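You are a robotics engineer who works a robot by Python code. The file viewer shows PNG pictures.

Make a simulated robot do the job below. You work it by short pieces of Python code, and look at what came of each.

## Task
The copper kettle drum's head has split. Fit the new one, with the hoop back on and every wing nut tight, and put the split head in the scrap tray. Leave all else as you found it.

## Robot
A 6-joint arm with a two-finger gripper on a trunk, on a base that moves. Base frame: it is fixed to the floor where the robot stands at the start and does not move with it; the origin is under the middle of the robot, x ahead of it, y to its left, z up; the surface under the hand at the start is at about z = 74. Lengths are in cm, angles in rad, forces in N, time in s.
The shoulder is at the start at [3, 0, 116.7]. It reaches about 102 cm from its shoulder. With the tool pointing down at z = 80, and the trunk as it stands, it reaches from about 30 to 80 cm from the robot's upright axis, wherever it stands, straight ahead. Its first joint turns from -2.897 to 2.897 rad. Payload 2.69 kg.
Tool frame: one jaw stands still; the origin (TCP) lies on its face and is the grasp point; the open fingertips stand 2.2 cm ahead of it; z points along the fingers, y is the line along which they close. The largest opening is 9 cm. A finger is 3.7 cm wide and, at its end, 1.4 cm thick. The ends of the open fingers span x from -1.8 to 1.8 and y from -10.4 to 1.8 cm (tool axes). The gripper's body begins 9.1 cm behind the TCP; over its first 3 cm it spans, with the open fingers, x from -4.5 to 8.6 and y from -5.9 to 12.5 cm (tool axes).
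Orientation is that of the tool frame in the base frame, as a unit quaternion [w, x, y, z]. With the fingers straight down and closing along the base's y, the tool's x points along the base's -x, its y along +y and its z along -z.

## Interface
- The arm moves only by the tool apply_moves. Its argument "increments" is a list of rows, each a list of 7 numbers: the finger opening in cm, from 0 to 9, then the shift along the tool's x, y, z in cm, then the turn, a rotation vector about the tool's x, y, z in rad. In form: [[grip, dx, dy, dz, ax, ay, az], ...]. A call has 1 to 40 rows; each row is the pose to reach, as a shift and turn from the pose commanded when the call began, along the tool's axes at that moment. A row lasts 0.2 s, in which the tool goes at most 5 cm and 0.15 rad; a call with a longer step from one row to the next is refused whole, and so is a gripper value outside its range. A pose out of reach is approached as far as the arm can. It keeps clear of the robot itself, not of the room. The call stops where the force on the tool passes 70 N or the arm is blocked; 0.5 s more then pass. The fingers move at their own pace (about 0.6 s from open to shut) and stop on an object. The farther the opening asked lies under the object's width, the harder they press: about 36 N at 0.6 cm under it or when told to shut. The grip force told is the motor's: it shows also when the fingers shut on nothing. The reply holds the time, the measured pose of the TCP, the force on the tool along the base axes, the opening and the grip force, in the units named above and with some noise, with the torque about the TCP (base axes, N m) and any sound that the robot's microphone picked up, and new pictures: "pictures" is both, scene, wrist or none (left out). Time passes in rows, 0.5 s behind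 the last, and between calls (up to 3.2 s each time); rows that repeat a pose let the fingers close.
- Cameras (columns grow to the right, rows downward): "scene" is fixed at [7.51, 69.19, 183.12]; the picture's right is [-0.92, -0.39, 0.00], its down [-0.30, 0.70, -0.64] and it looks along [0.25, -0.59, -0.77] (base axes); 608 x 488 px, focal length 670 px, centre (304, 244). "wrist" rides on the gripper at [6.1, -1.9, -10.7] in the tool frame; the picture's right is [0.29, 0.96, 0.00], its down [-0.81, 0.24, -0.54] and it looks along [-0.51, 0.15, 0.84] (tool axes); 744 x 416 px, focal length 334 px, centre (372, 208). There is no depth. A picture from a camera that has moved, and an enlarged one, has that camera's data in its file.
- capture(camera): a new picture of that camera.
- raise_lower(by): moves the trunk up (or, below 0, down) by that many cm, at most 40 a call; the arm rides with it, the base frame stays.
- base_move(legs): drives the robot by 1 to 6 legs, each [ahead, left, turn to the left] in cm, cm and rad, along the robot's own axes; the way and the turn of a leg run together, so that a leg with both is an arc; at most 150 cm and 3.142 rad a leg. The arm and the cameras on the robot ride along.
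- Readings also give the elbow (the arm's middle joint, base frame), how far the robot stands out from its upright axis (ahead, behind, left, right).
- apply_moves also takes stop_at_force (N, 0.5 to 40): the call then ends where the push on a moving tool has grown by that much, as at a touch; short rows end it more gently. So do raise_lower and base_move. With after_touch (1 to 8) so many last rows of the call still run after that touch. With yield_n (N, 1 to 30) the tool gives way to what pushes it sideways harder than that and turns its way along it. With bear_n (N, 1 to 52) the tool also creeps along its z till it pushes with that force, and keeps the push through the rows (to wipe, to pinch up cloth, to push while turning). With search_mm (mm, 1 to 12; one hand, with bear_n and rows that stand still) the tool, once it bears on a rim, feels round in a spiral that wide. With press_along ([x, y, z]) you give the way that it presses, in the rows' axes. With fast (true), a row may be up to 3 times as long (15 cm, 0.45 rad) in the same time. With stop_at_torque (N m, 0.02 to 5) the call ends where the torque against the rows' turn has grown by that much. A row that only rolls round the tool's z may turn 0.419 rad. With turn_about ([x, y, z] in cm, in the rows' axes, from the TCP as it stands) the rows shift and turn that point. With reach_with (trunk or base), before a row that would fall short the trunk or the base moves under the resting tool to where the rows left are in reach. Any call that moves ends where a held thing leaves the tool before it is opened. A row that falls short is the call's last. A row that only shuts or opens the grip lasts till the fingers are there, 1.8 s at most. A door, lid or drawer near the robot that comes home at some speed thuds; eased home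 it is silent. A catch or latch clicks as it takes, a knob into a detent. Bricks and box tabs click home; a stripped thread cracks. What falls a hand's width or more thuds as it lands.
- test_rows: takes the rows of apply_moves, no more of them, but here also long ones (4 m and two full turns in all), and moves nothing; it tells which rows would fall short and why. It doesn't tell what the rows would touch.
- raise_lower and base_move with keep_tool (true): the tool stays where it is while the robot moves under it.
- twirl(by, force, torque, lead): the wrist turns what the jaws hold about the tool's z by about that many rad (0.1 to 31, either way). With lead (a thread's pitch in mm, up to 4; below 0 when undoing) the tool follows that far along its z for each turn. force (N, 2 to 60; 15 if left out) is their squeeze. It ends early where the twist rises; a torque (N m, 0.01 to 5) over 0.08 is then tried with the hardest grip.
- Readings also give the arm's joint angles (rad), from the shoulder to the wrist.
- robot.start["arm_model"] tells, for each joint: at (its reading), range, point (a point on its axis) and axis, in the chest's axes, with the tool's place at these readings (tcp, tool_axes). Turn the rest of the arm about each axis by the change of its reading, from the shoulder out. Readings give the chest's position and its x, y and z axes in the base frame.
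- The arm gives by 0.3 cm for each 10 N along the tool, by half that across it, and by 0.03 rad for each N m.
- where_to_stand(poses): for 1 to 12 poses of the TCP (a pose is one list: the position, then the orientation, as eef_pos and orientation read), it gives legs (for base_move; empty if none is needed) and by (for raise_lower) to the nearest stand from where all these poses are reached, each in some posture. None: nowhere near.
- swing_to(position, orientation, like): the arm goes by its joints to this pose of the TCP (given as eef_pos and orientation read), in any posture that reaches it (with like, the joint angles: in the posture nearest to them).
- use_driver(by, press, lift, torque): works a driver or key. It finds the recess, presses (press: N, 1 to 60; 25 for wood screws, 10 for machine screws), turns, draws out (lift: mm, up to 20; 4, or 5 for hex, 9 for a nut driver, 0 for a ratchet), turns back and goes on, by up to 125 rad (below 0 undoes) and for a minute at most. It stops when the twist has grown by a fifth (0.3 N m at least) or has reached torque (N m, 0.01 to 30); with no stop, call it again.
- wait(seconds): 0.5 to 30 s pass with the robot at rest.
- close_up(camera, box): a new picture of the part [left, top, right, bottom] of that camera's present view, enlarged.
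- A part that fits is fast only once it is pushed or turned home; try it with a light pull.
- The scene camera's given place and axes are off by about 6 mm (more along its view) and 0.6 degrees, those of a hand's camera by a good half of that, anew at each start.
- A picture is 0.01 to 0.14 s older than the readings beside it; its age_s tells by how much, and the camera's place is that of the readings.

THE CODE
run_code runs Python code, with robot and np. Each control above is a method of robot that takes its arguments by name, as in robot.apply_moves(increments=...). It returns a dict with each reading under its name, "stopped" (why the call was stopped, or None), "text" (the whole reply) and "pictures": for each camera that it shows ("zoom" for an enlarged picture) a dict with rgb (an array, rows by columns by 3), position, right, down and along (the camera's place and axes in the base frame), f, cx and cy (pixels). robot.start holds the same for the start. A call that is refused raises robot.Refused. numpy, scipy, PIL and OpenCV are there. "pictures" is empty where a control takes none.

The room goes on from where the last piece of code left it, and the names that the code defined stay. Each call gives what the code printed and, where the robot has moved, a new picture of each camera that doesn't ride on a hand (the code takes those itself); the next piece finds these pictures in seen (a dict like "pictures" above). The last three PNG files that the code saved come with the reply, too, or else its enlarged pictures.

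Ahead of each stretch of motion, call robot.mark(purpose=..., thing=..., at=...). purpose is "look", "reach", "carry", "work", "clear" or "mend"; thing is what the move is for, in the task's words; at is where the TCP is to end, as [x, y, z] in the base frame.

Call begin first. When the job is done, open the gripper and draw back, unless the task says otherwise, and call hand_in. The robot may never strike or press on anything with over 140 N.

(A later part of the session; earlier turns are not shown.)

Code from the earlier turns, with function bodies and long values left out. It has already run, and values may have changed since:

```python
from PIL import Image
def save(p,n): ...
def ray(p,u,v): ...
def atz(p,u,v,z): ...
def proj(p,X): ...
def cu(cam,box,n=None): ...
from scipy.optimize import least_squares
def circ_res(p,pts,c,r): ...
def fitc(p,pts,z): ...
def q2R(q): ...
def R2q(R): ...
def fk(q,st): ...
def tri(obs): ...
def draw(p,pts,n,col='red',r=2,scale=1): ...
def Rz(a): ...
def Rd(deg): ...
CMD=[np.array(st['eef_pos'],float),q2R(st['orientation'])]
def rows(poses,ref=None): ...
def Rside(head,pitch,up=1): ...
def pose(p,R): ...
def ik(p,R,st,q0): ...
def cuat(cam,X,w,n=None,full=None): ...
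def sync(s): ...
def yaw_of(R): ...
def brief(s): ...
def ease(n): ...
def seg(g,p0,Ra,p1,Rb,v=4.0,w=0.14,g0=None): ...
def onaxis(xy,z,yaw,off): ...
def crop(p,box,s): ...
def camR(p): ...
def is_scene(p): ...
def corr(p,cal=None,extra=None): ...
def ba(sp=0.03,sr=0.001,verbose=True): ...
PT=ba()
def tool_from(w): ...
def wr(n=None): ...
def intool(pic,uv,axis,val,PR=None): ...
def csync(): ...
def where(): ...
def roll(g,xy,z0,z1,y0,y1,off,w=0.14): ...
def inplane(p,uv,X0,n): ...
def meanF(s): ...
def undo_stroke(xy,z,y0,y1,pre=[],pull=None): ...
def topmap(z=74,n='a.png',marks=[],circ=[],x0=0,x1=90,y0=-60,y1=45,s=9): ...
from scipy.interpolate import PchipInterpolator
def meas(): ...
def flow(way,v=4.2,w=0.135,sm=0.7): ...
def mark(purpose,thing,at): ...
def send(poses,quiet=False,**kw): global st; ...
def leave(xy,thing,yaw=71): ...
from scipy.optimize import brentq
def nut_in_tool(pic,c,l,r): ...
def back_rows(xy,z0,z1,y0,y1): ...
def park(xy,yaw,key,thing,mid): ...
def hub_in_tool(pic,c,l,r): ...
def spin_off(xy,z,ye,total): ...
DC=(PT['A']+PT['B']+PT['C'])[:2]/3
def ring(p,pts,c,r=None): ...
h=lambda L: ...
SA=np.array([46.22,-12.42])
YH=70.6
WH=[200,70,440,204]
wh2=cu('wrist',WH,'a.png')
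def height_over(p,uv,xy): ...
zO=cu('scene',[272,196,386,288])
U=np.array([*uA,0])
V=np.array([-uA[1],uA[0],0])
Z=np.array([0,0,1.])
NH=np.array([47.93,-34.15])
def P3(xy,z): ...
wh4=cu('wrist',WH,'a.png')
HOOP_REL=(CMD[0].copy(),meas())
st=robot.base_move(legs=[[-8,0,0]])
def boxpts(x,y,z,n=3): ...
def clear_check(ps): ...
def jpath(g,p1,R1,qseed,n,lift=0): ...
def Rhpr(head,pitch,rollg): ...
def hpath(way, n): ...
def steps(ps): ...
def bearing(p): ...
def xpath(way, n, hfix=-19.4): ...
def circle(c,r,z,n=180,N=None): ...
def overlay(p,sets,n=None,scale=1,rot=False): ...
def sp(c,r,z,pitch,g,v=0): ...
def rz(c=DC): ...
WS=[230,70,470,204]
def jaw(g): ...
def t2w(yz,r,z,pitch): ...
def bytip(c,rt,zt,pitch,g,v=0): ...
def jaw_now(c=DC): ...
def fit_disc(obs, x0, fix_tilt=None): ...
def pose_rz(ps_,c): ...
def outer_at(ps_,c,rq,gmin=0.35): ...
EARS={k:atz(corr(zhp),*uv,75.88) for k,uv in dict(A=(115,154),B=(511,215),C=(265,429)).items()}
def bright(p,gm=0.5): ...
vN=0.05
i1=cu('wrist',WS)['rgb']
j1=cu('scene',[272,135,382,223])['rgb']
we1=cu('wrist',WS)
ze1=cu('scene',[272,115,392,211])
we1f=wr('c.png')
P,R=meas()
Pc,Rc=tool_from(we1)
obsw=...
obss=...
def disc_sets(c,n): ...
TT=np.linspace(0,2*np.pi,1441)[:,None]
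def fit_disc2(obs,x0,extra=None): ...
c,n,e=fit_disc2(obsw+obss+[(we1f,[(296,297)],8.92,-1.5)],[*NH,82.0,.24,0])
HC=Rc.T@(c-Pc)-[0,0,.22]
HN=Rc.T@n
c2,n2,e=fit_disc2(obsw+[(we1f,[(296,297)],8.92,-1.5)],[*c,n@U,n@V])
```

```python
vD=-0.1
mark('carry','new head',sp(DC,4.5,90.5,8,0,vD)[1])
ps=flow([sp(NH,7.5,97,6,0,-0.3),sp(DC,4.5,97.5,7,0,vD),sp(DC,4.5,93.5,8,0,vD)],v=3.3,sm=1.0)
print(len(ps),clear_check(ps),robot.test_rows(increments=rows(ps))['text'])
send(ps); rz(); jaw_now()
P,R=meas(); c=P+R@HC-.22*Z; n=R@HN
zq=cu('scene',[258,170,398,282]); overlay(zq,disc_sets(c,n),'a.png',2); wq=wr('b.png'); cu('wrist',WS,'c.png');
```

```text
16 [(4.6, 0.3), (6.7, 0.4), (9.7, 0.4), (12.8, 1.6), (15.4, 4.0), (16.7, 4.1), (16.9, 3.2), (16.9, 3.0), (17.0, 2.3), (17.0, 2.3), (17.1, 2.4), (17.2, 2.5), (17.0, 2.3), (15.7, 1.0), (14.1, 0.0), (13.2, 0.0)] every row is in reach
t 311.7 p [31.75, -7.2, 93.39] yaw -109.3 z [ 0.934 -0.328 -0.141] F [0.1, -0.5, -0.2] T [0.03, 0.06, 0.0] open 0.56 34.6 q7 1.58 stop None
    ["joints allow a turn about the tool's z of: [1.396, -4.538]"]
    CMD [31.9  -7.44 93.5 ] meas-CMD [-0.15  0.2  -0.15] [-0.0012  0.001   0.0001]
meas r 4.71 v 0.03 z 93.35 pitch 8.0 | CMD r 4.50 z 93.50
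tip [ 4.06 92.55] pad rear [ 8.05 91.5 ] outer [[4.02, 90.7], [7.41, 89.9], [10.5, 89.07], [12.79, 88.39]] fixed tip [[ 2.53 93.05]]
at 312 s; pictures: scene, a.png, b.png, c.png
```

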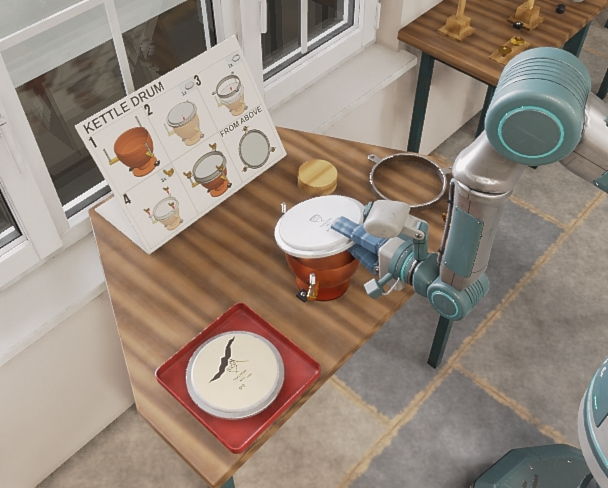

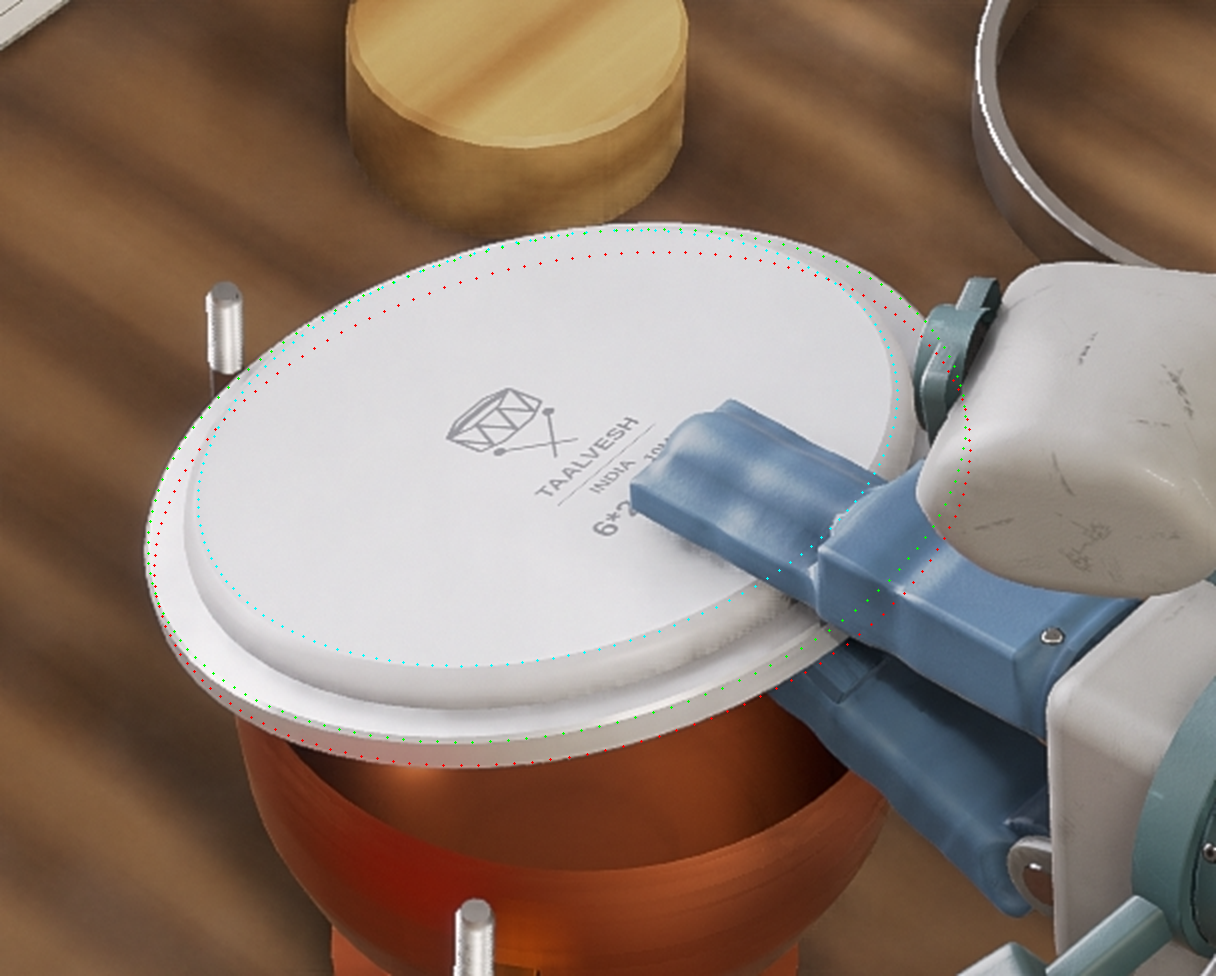

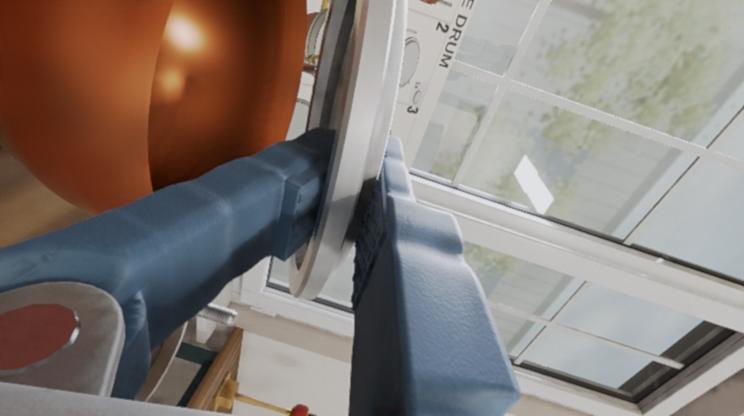

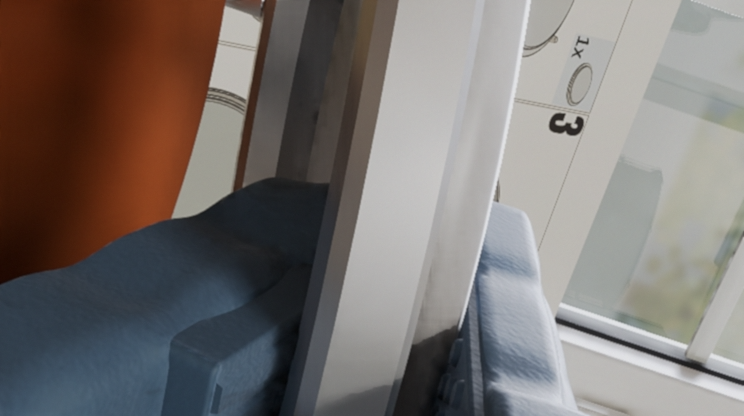

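```python
send([sp(DC,4.35,zz,8,0,vD) for zz in (92.6,91.7,91.2,90.9,90.7,90.5,90.3,90.15)],stop_at_force=1.5); rz(); jaw_now()
P,R=meas(); c=P+R@HC-.22*Z; n=R@HN; print((c-P3(DC,0))@U,(c-P3(DC,0))@V)
zq=cu('scene',[258,180,398,292]); overlay(zq,disc_sets(c,n),'a.png',2); wq=wr('b.png'); cu('wrist',WS,'c.png');
```

```text
t 314.0 p [32.0, -7.36, 90.58] yaw -109.5 z [ 0.934 -0.331 -0.137] F [0.8, 0.5, -0.5] T [0.02, -0.02, -0.02] open 0.56 34.8 q7 1.588 stop stopped in row 7: the force on the tool changed by as much as was asked; the commanded pose now lies on the row's line, as far along as the tool got
    ["joints allow a turn about the tool's z of: [1.396, -4.538]", "stopped in row 7: the force on the tool changed by as much as was asked; the commanded pose now lies on the row's line, as far along as the tool got"]
    CMD [32.04 -7.49 90.61] meas-CMD [-0.12  0.05 -0.  ] [-0.0038 -0.0015 -0.0014]
meas r 4.48 v -0.09 z 90.61 pitch 7.8 | CMD r 4.35 z 90.61
tip [ 3.83 89.8 ] pad rear [ 7.82 88.74] outer [[3.78, 87.95], [7.17, 87.15], [10.26, 86.3], [12.55, 85.61]] fixed tip [[ 2.3  90.31]]
1.17125271629407 0.007858773343700104
at 314 s; pictures: scene, a.png, b.png, c.png
```

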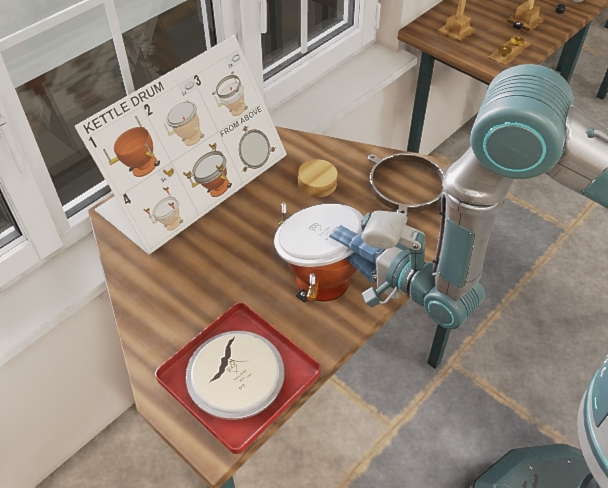

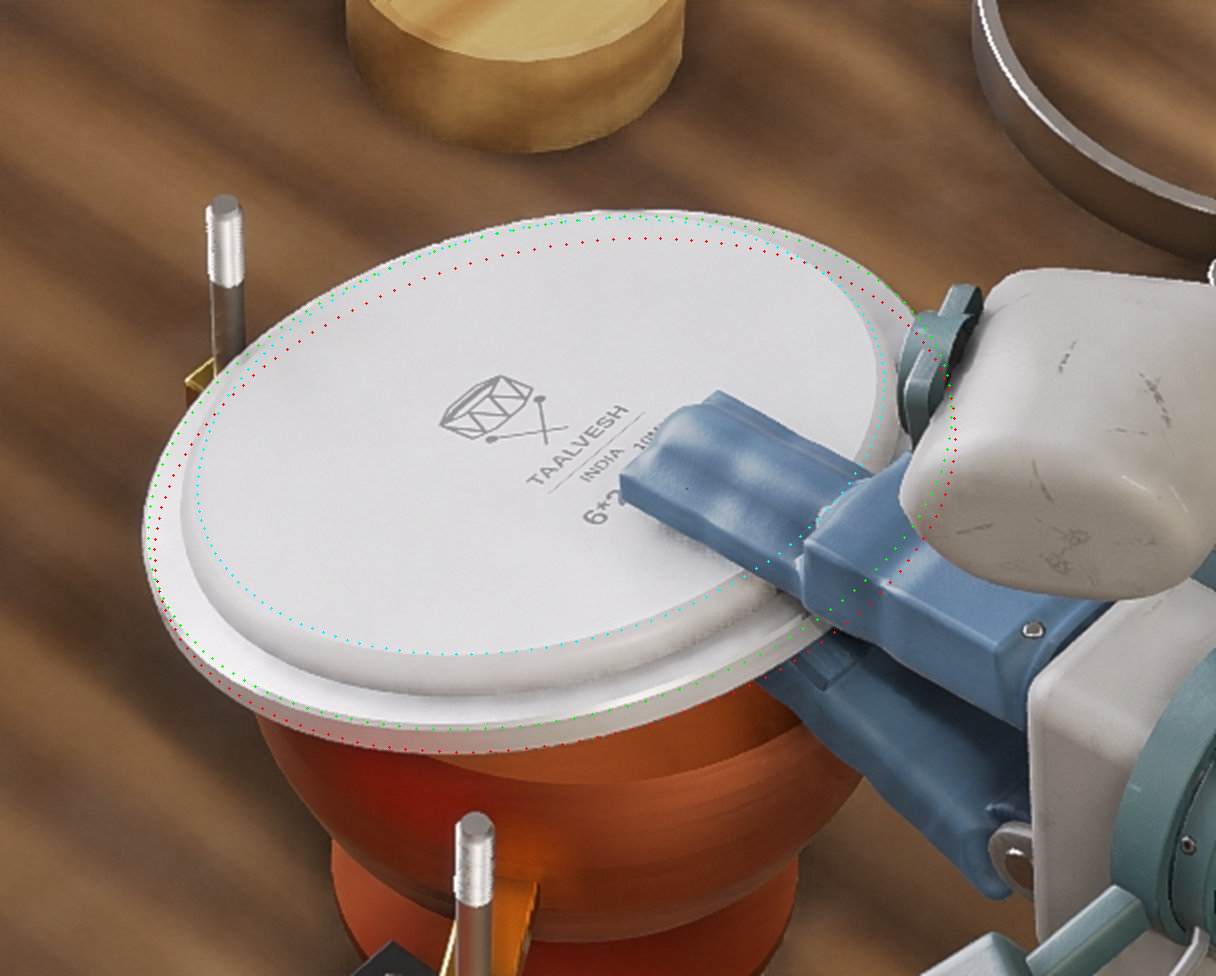

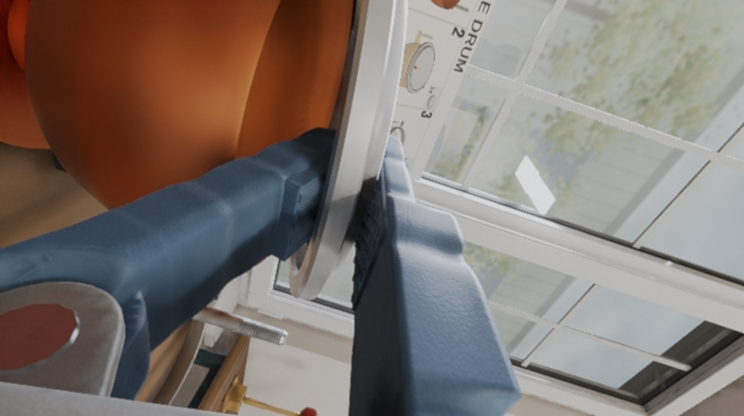

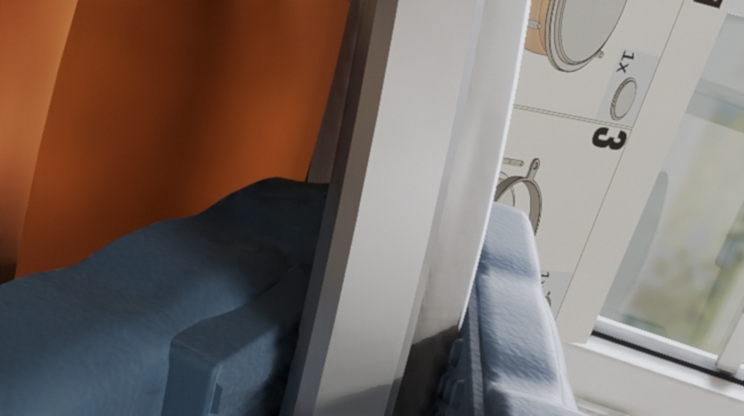

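```python
vD=0.0
ps=[sp(DC,4.3,90.85,9.5,1.3,-.05),bytip(DC,3.6,89.3,12,1.7,vD),bytip(DC,3.7,89.0,12,2.15,vD),bytip(DC,4.0,88.75,12,2.5,vD)]+[bytip(DC,r,88.65,11.5,2.5,vD) for r in (4.6,5.4,6.2,7.0,7.5,7.8)]
print([outer_at(p,DC,7.5) for p in ps])
send(ps,stop_at_force=4); rz(); jaw_now()
zq=cu('scene',[270,190,400,294],'a.png'); wq=wr('b.png'); wqz=cu('wrist',WS,'c.png');
```

```text
[(86.92, 86.05), (87.35, 86.91), (87.24, 87.07), (87.11, 86.96), (86.96, 86.86), (86.93, 86.86), (86.89, 86.86), (86.86, 86.86), (87.26, 86.86), (87.52, 86.86)]
t 316.9 p [27.92, -5.95, 91.48] yaw -109.5 z [ 0.923 -0.327 -0.205] F [0.4, -0.1, -0.6] T [0.02, 0.04, 0.0] open 2.44 0.0 q7 1.618 stop None
    ["joints allow a turn about the tool's z of: [1.396, -4.538]"]
    CMD [28.   -5.96 91.53] meas-CMD [-0.14  0.05  0.01] [ 0.0023  0.0053 -0.0015]
meas r 8.82 v -0.00 z 91.55 pitch 11.8 | CMD r 8.67 z 91.53
tip [ 7.97 88.72] pad rear [12.09 88.78] outer [[8.42, 86.93], [11.9, 87.07], [15.1, 87.09], [17.49, 87.05]] fixed tip [[ 6.67 91.09]]
at 317 s; pictures: scene, a.png, b.png, c.png
```

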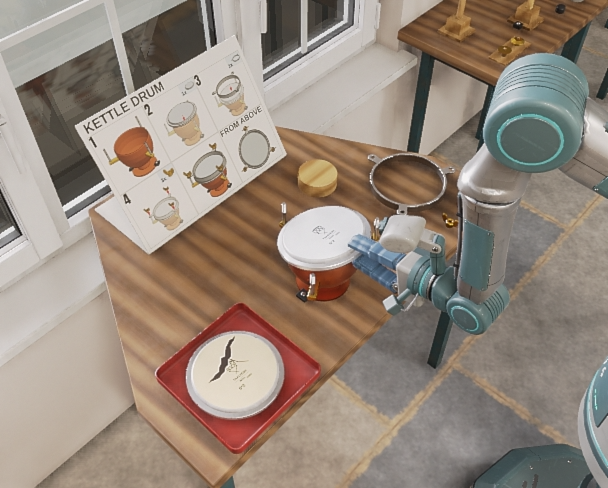

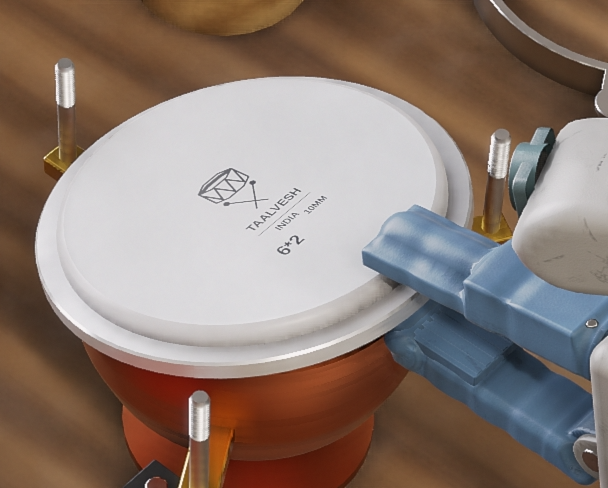

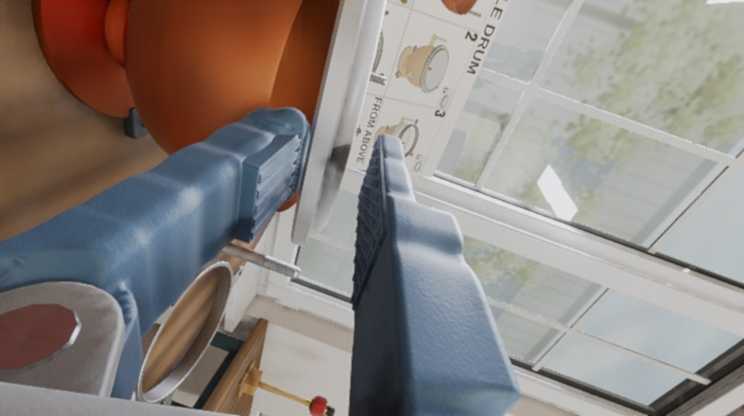

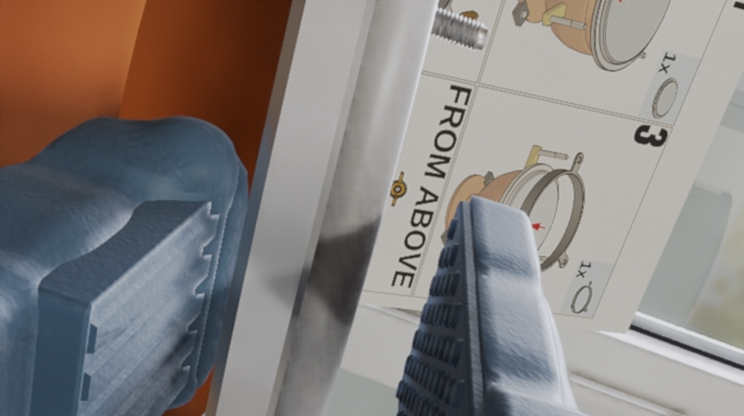

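```python
ps=[bytip(DC,r,zz,11.5,2.5,vD) for r,zz in ((7.85,88.3),(7.95,87.7),(8.0,87.1),(8.05,86.5),(8.05,85.9),(8.05,85.4),(8.05,85.0),(8.05,84.65))]
send(ps,stop_at_force=4); rz(); jaw_now()
zN4=cu('scene',[272,196,386,288]); Image.fromarray(np.hstack([zO['rgb'],zN4['rgb']])).save('a.png'); wq=wr('b.png'); wqz=cu('wrist',WS,'c.png');
```

```text
t 319.2 p [27.69, -5.84, 87.7] yaw -109.5 z [ 0.923 -0.327 -0.205] F [0.3, 0.6, 1.0] T [0.01, -0.01, 0.02] open 2.44 0.0 q7 1.637 stop None
    ["joints allow a turn about the tool's z of: [1.222, -4.538]"]
    CMD [27.77 -5.88 87.53] meas-CMD [-0.12  0.03  0.19] [ 0.0015  0.0044 -0.0015]
meas r 9.04 v -0.01 z 87.72 pitch 11.8 | CMD r 8.92 z 87.53
tip [ 8.19 84.9 ] pad rear [12.31 84.95] outer [[8.64, 83.1], [12.12, 83.24], [15.32, 83.26], [17.71, 83.22]] fixed tip [[ 6.89 87.27]]
at 319 s; pictures: scene, a.png, b.png, c.png
```

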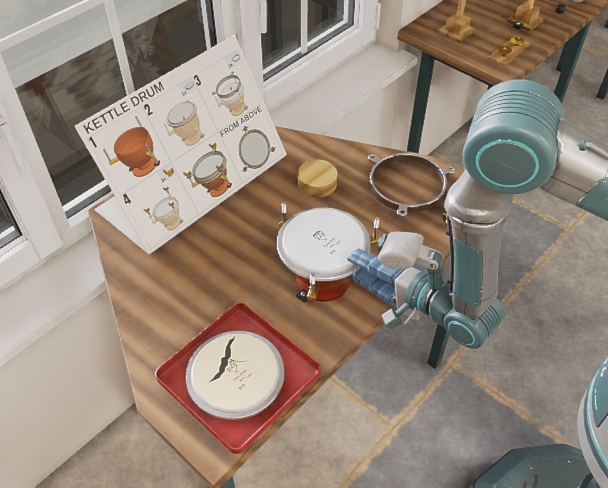

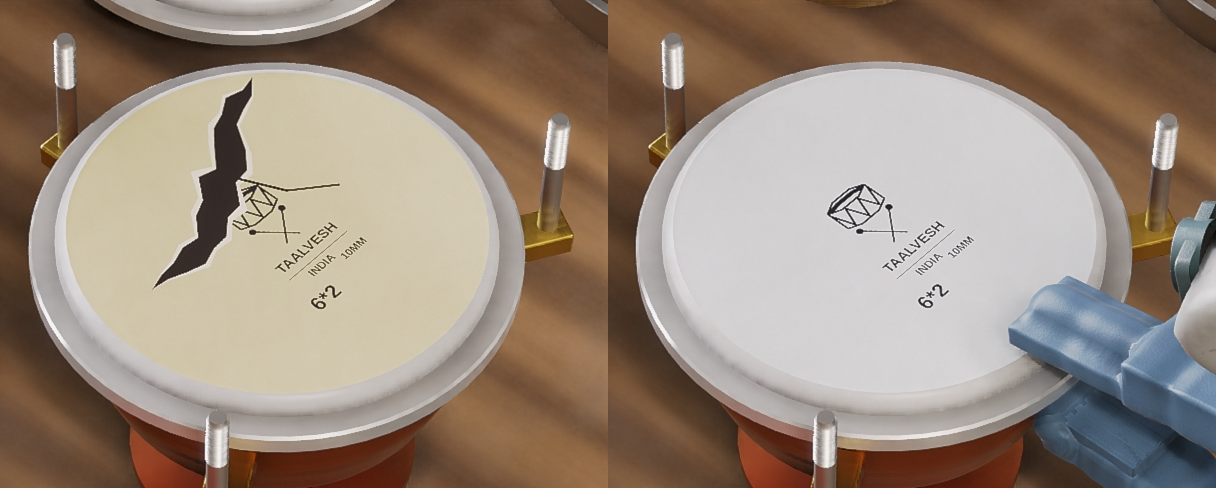

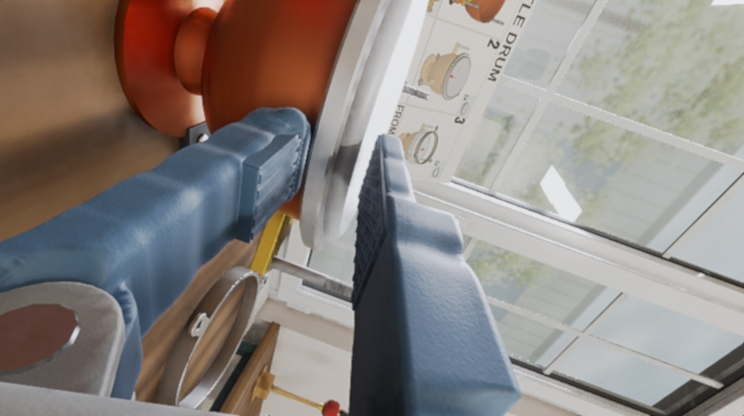

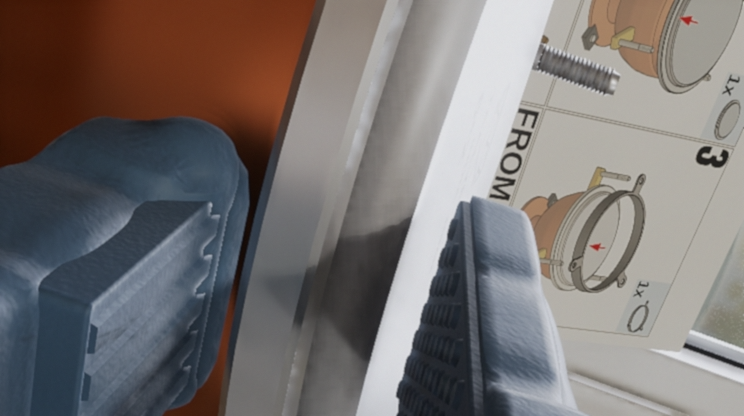

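```python
mark('clear','new head',sp(DC,13.5,88,14,3)[1])
send([sp(DC,9.6,87.55,11.5,3.0),sp(DC,11.2,87.6,12,3.0),sp(DC,13.3,87.9,14,3.0)],quiet=True)
EA=EARS['A'][:2].copy()
print(EA,(HOOP_REL[1][0]+HOOP_REL[1][1]@intool(wh4,(296,251),2,HOOP_REL[1][0][2]-75.88)))
d=EARS['A']-(EARS['B']+EARS['C'])/2; YH2=np.degrees(np.arctan2(d[1],d[0]))+90; print(YH2)
def xpath(way,n,hfix=-19.4,p0=14):
    T=[w[4] for w in way]; f=PchipInterpolator(T,[np.r_[w[1],w[2:4]] for w in way]); out=[]
    for t in np.linspace(0,1,n+1)[1:]:
        s=0.6*t+0.4*(3*t*t-2*t**3); x=f(s); g=way[min(len(way)-1,int(np.searchsorted(T,s-1e-9)))][0]
        k=np.clip((45-x[3])/(45-p0),0,1); k=k*k*(3-2*k)
        out.append((g,x[:3],Rhpr(bearing(x[:3])*(1-k)+hfix*k,x[3],x[4])))
    return out
pe=onaxis(EA,86,YH2,3.1)[0]-[10,-0.1,0]; r1=bearing(pe)-90-YH2; print(r1)
ps=xpath([(4.9,CMD[0],14,0,0),(4.9,(20.5,-7,92),27,r1*.13,.16),(4.9,(20,-19,93),52,r1*.45,.48),(4.9,pe,90,r1,1)],31)
print(clear_check(ps),steps(ps)); t=robot.test_rows(increments=rows(ps))['text']; print(t)
if t.startswith('every'):
    mark('reach','hoop',onaxis(EA,77.3,YH2,2.62)[0])
    send(ps); print(st['joint angles'])
    st=robot.base_move(legs=[[10,0,0]]); brief(st); print(st['robot x, y, heading'])
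    CMD[0],CMD[1]=meas()
    wr('a.png')
zN5=cu('scene',[272,196,386,288]); Image.fromarray(np.hstack([zO['rgb'],zN5['rgb']])).save('b.png')
```

```text
[ 38.43225391 -45.31705847] [ 38.68174727 -45.73316065  75.86737988]
70.34690682861523
-198.70743384356282
[(8.1, 0.8), (8.7, 1.4), (9.5, 2.0), (10.2, 2.6), (10.8, 3.1), (11.3, 3.5), (11.6, 3.4), (12.0, 3.4), (12.5, 3.3), (13.0, 3.4), (13.6, 3.6), (14.2, 4.0), (14.8, 4.7), (15.4, 5.3), (15.9, 6.0), (15.8, 6.6), (15.6, 7.3), (15.3, 8.1), (15.0, 9.1), (14.7, 10.2), (14.3, 11.0), (13.9, 11.4), (13.5, 12.2), (13.0, 13.3), (12.5, 14.6), (12.0, 16.1), (11.5, 17.4), (11.0, 18.8), (10.5, 20.0), (10.0, 21.1), (9.6, 22.1)] (np.float64(1.83), 0.13)
every row is in reach
t 327.9 p [25.59, -44.12, 86.15] yaw 70.5 z [-0.003 -0.002 -1.   ] F [-0.5, 0.4, -0.5] T [-0.03, 0.0, 0.0] open 4.86 0.1 q7 -1.892 stop None
    ["joints allow a turn about the tool's z of: [4.887, -1.047]"]
    CMD [ 25.51 -44.17  86.  ] meas-CMD [0.05 0.03 0.19] [-0.0019  0.0036  0.0015]
[0.66, 1.154, 0.0, 1.058, -0.005, 0.929, -1.892]
t 329.4 p [35.43, -44.19, 86.04] yaw 70.5 z [-0.003 -0.002 -1.   ] F [-0.5, 1.0, -0.5] T [0.04, 0.01, -0.01] open 4.86 0.0 q7 -1.892 stop None
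[-24.17, -0.09, -0.005]
at 329 s; pictures: scene, a.png, b.png
```

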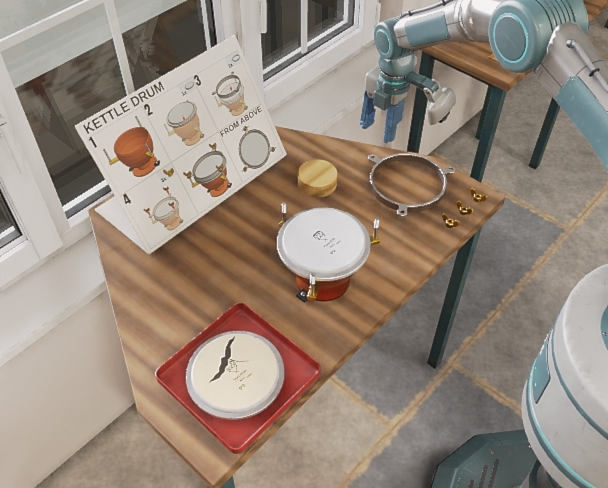

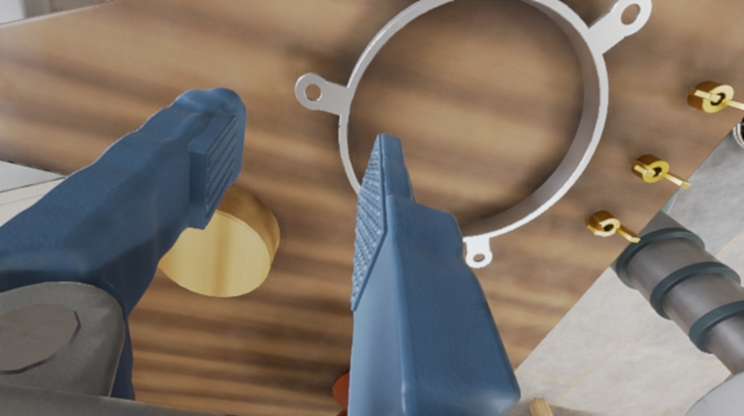

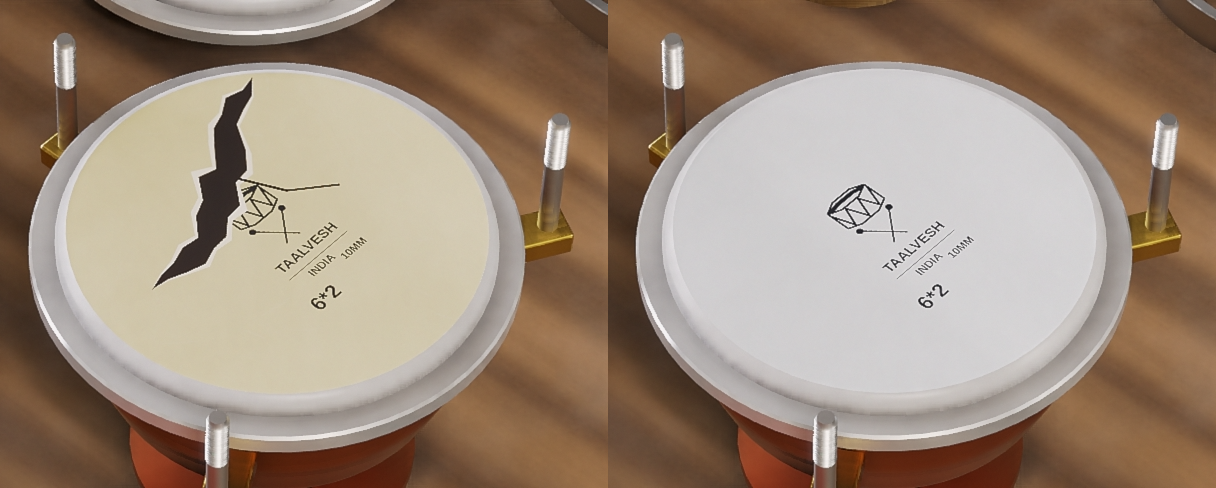

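```python
wk={k:cuat('wrist',uv,124) for k,uv in dict(A=(313,92),B=(630,34),C=(479,257),nB=(700,98),nA=(655,172),nC=(608,227)).items()}
Image.fromarray(np.vstack([wk[k]['rgb'] for k in 'ABC'])).save('a.png')
Image.fromarray(np.vstack([wk[k]['rgb'] for k in ('nB','nA','nC')])).save('b.png')
znuts=cu('scene',[435,180,500,232],'c.png')
```

```text
at 329 s; pictures: a.png, b.png, c.png
```

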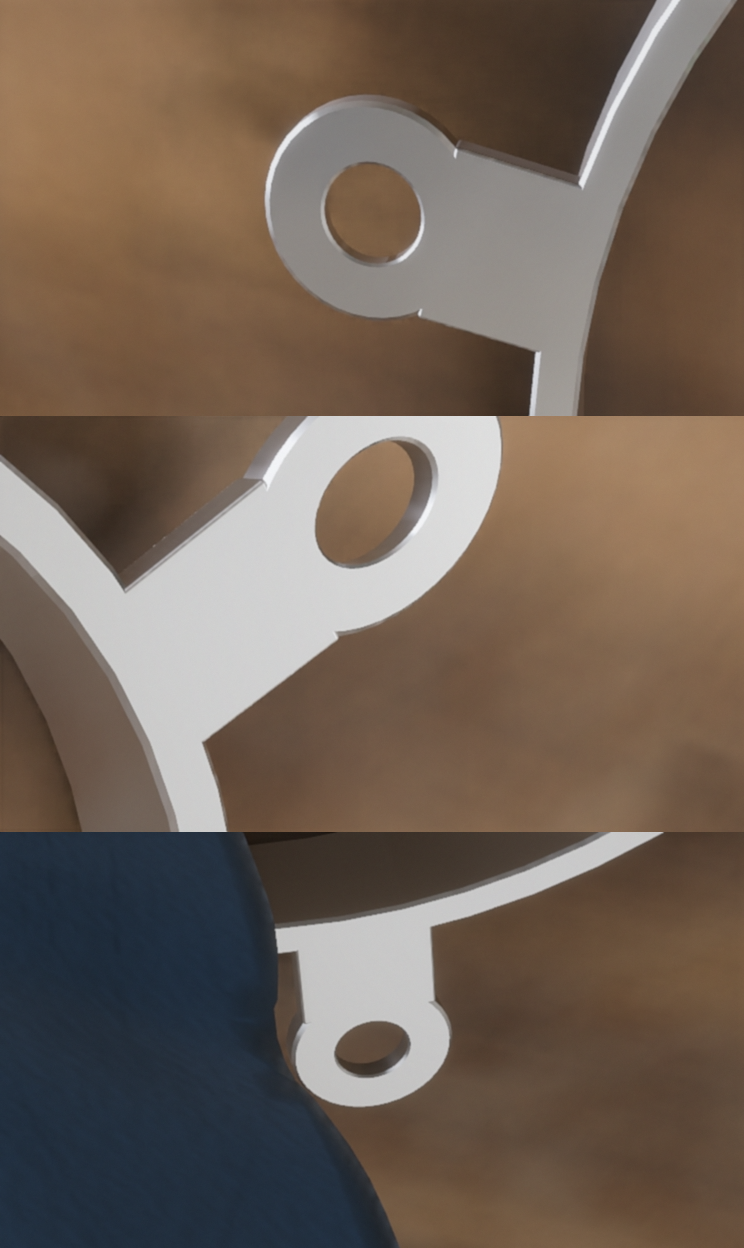

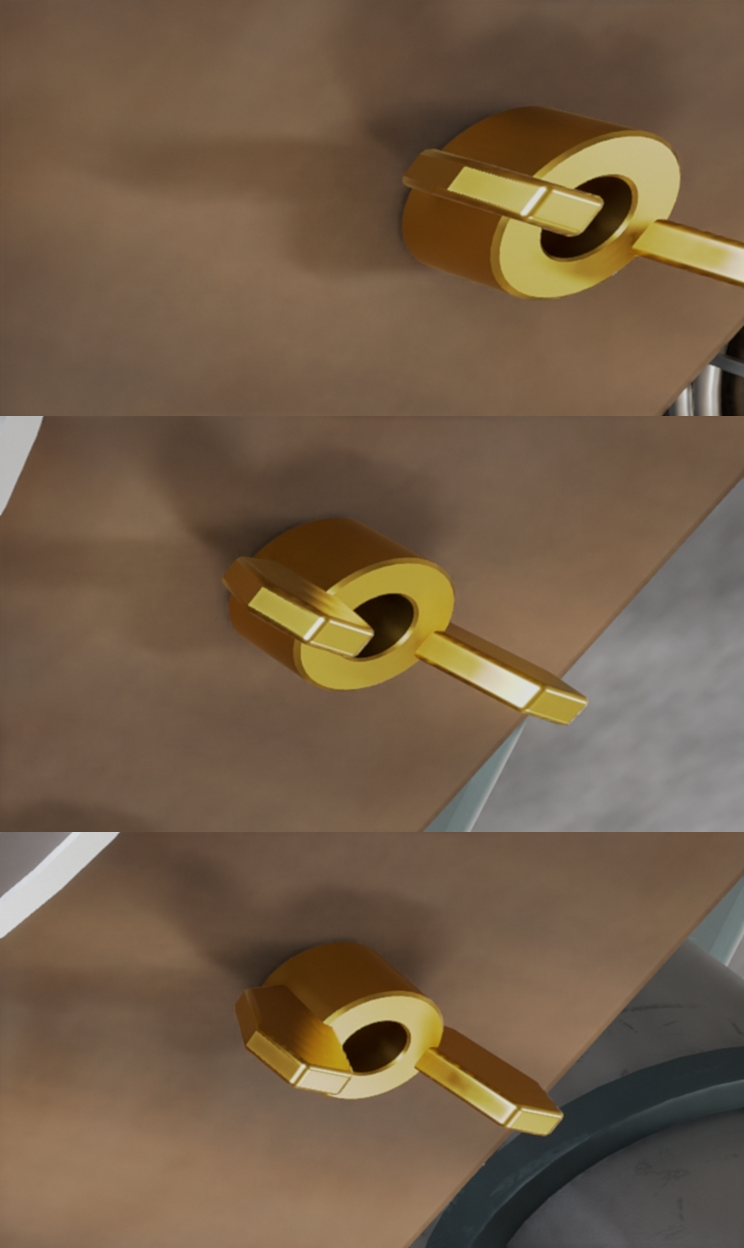

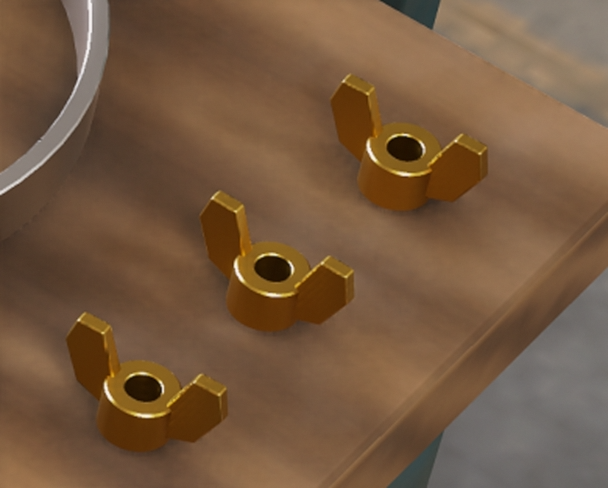

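```python
pk=dict(A=(373,214),B=(376,87),C=(372,217))
def holes_at(zz): return {k:atz(corr(wk[k]),*pk[k],zz) for k in 'ABC'}
zz=brentq(lambda zz:np.mean([np.linalg.norm(holes_at(zz)[a]-holes_at(zz)[b]) for a,b in ('AB','BC','CA')])-18.34,73,79)
H=holes_at(zz); print(zz,H,[np.linalg.norm(H[a]-H[b]).round(2) for a,b in ('AB','BC','CA')])
d=H['A']-(H['B']+H['C'])/2; d2=H['C']-H['B']; print(np.degrees(np.arctan2(d[1],d[0]))+90,np.degrees(np.arctan2(d2[1],d2[0])))
Pc,Rc=tool_from(wk['A']); print(Pc,CMD[0])
for k,uv,uv2 in (('nB',(588,218),(405,148)),('nA',(378,210),(272,268)),('nC',(376,214),(143,388))): print(k,atz(corr(wk[k]),*uv,zz-.8).round(2),atz(corr(znuts),*uv2,75.08).round(2))
EA=(H['A']+CMD[0]-Pc)[:2]; YH2=70.4
send(flow([(4.9,*onaxis(EA,80.5,YH2,3.1)),(4.9,*onaxis(EA,78.2,YH2,3.1))],v=3))
wa=cu('wrist',WH,'a.png')
```

```text
75.57299065394844 {'A': array([ 38.6109817 , -45.57471604,  75.57299065]), 'B': array([ 20.55758955, -48.80268146,  75.57299065]), 'C': array([ 26.79208739, -31.55289095,  75.57299065])} [np.float64(18.34), np.float64(18.34), np.float64(18.34)]
70.13351125490915 70.12889999601664
[ 35.3186275  -44.23647933  86.12628463] [ 35.37431375 -44.21323967  86.08314232]
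nB [ 12.57 -43.59  74.77] [ 12.56 -43.54  75.08]
nA [ 14.48 -38.45  74.77] [ 14.5  -38.39  75.08]
nC [ 16.3  -33.51  74.77] [ 16.29 -33.45  75.08]
t 330.8 p [35.75, -44.47, 78.46] yaw 70.5 z [-0.003 -0.002 -1.   ] F [-0.6, -0.3, -0.5] T [0.0, 0.0, -0.02] open 4.86 0.1 q7 -1.894 stop None
    ["joints allow a turn about the tool's z of: [4.887, -1.047]"]
    CMD [ 35.75 -44.51  78.2 ] meas-CMD [-0.04  0.    0.19] [-0.0022  0.0029  0.0017]
at 331 s; pictures: scene, a.png
```

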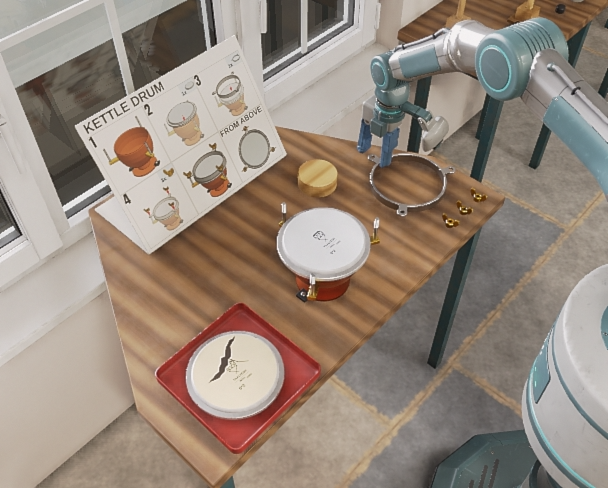

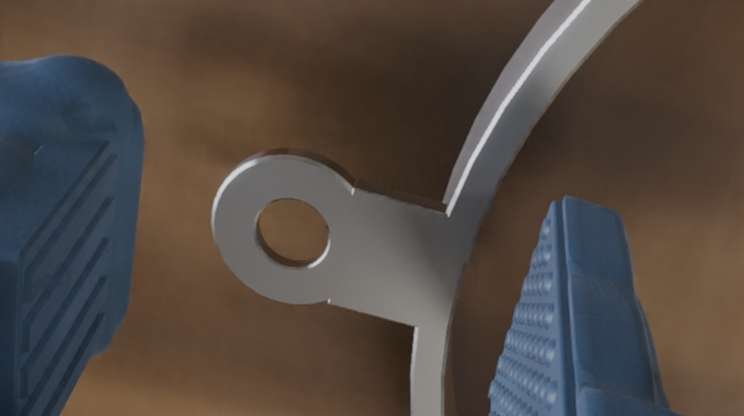

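```python
Wn=np.linalg.norm(intool(wh2,(494,260),2,1.4)-intool(wh2,(457,378),2,1.4)); Ln=np.linalg.norm(intool(wh2,(494,260),2,1.4)-intool(wh2,(238,275),2,1.4))
zt1=brentq(lambda z:np.linalg.norm(intool(wa,(448,217),2,z)-intool(wa,(416,327),2,z))-Wn,0,6); zt2=brentq(lambda z:np.linalg.norm(intool(wa,(448,217),2,z)-intool(wa,(211,222),2,z))-Ln,0,6)
X=intool(wa,(293,233),2,(zt1+zt2)/2); print(zt1,zt2,X,intool(wh2,(324,284),2,1.4))
Xw=CMD[0]+CMD[1]@X; EA=Xw[:2]; zg=Xw[2]+1.42; print(Xw,zg)
send([(4.9,*onaxis(EA,zg+.3,YH2,2.95)),(4.9,*onaxis(EA,zg,YH2,2.68)),(2.0,*onaxis(EA,zg,YH2,2.68)),(2.0,*onaxis(EA,zg,YH2,2.68))])
wg1=cu('wrist',WH,'a.png'); wg1f=wr()
if abs(st['opening']-3.53)<0.12:
    mark('carry','hoop',onaxis(SA,89.0,YH,2.65)[0])
    ps=flow([(2.0,*onaxis(EA,zg+.8,YH2,2.67)),(2.0,*onaxis(EA,85,YH2,2.67)),(2.0,*onaxis((42,-35.5),95.3,YH2,2.67)),(2.0,*onaxis(SA,95.3,YH,2.67))],v=3.0,sm=1.3)
    print(len(ps)); send(ps)
    wg2f=wr('b.png'); zg2=cu('scene',[262,160,402,273],'c.png')
```

```text
2.9456399816494154 2.7744626378159722 [-0.10590138 -3.22229742  2.86005131] [-0.00662911 -2.5619472   1.4       ]
[ 38.81740393 -45.49273605  75.33994869] 76.75994869026731
t 332.6 p [36.1, -44.5, 76.98] yaw 70.5 z [-0.002  0.003 -1.   ] F [0.0, -0.6, 0.0] T [0.01, 0.05, -0.07] open 3.54 35.3 q7 -1.897 stop None
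    ['mean force: [0.82, -0.04, 0.2]', "joints allow a turn about the tool's z of: [4.887, -1.047]"]
    CMD [ 36.29 -44.59  76.76] meas-CMD [-0.22  0.01  0.17] [0.0029 0.0022 0.0018]
19
t 337.5 p [43.59, -11.51, 95.27] yaw 70.6 z [ 0.002 -0.003 -1.   ] F [-0.4, -0.3, -5.0] T [-0.15, -0.33, 0.0] open 3.54 36.1 q7 -1.405 stop None
    ["joints allow a turn about the tool's z of: [4.363, -1.571]"]
    CMD [ 43.7  -11.53  95.3 ] meas-CMD [ 0.01 -0.04 -0.05] [-0.003  -0.0026 -0.001 ]
at 338 s; pictures: scene, a.png, b.png, c.png
```

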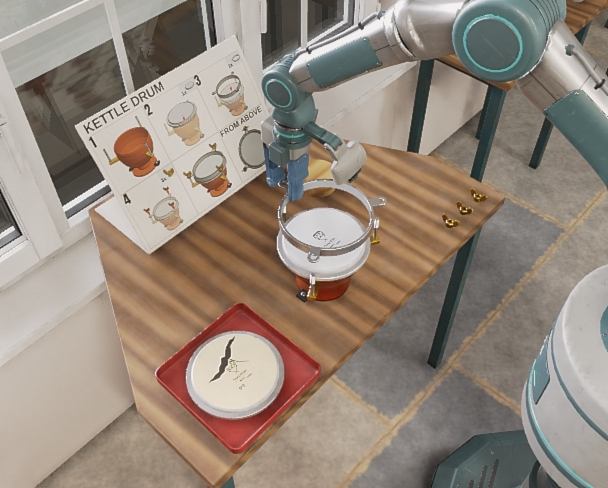

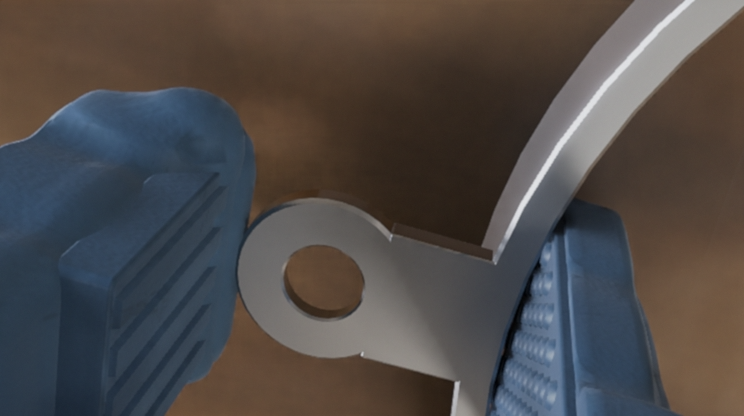

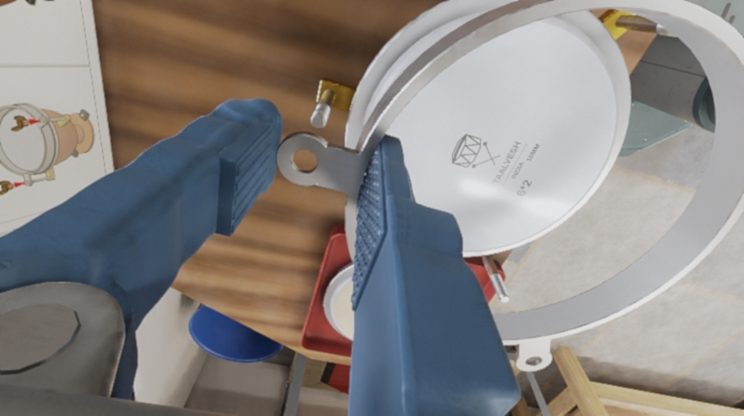

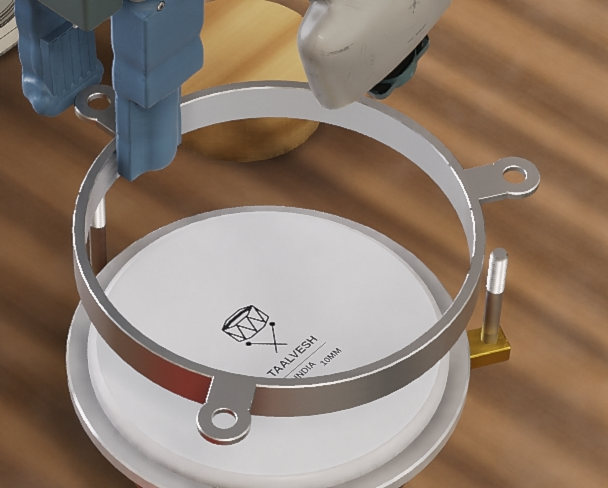

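```python
def hoop_pics():
    global hA,hC,hR,sA,sB,sC
    hA=cu('wrist',[240,95,400,185]); hC=cu('wrist',[440,285,600,375]); hR=cu('wrist',[544,0,744,112])
    Image.fromarray(np.vstack([hA['rgb'],hC['rgb'],hR['rgb']])).save('a.png')
    zh=CMD[0][2]-1.6
    sA,sB,sC=[cuat('scene',[*PT[k][:2],min(zh,(zh+88.6)/2+1.5)],40) for k in 'ABC']
    Image.fromarray(np.hstack([sA['rgb'],sB['rgb'],sC['rgb']])).save('b.png')
hoop_pics()
```

```text
at 338 s; pictures: a.png, b.png
```

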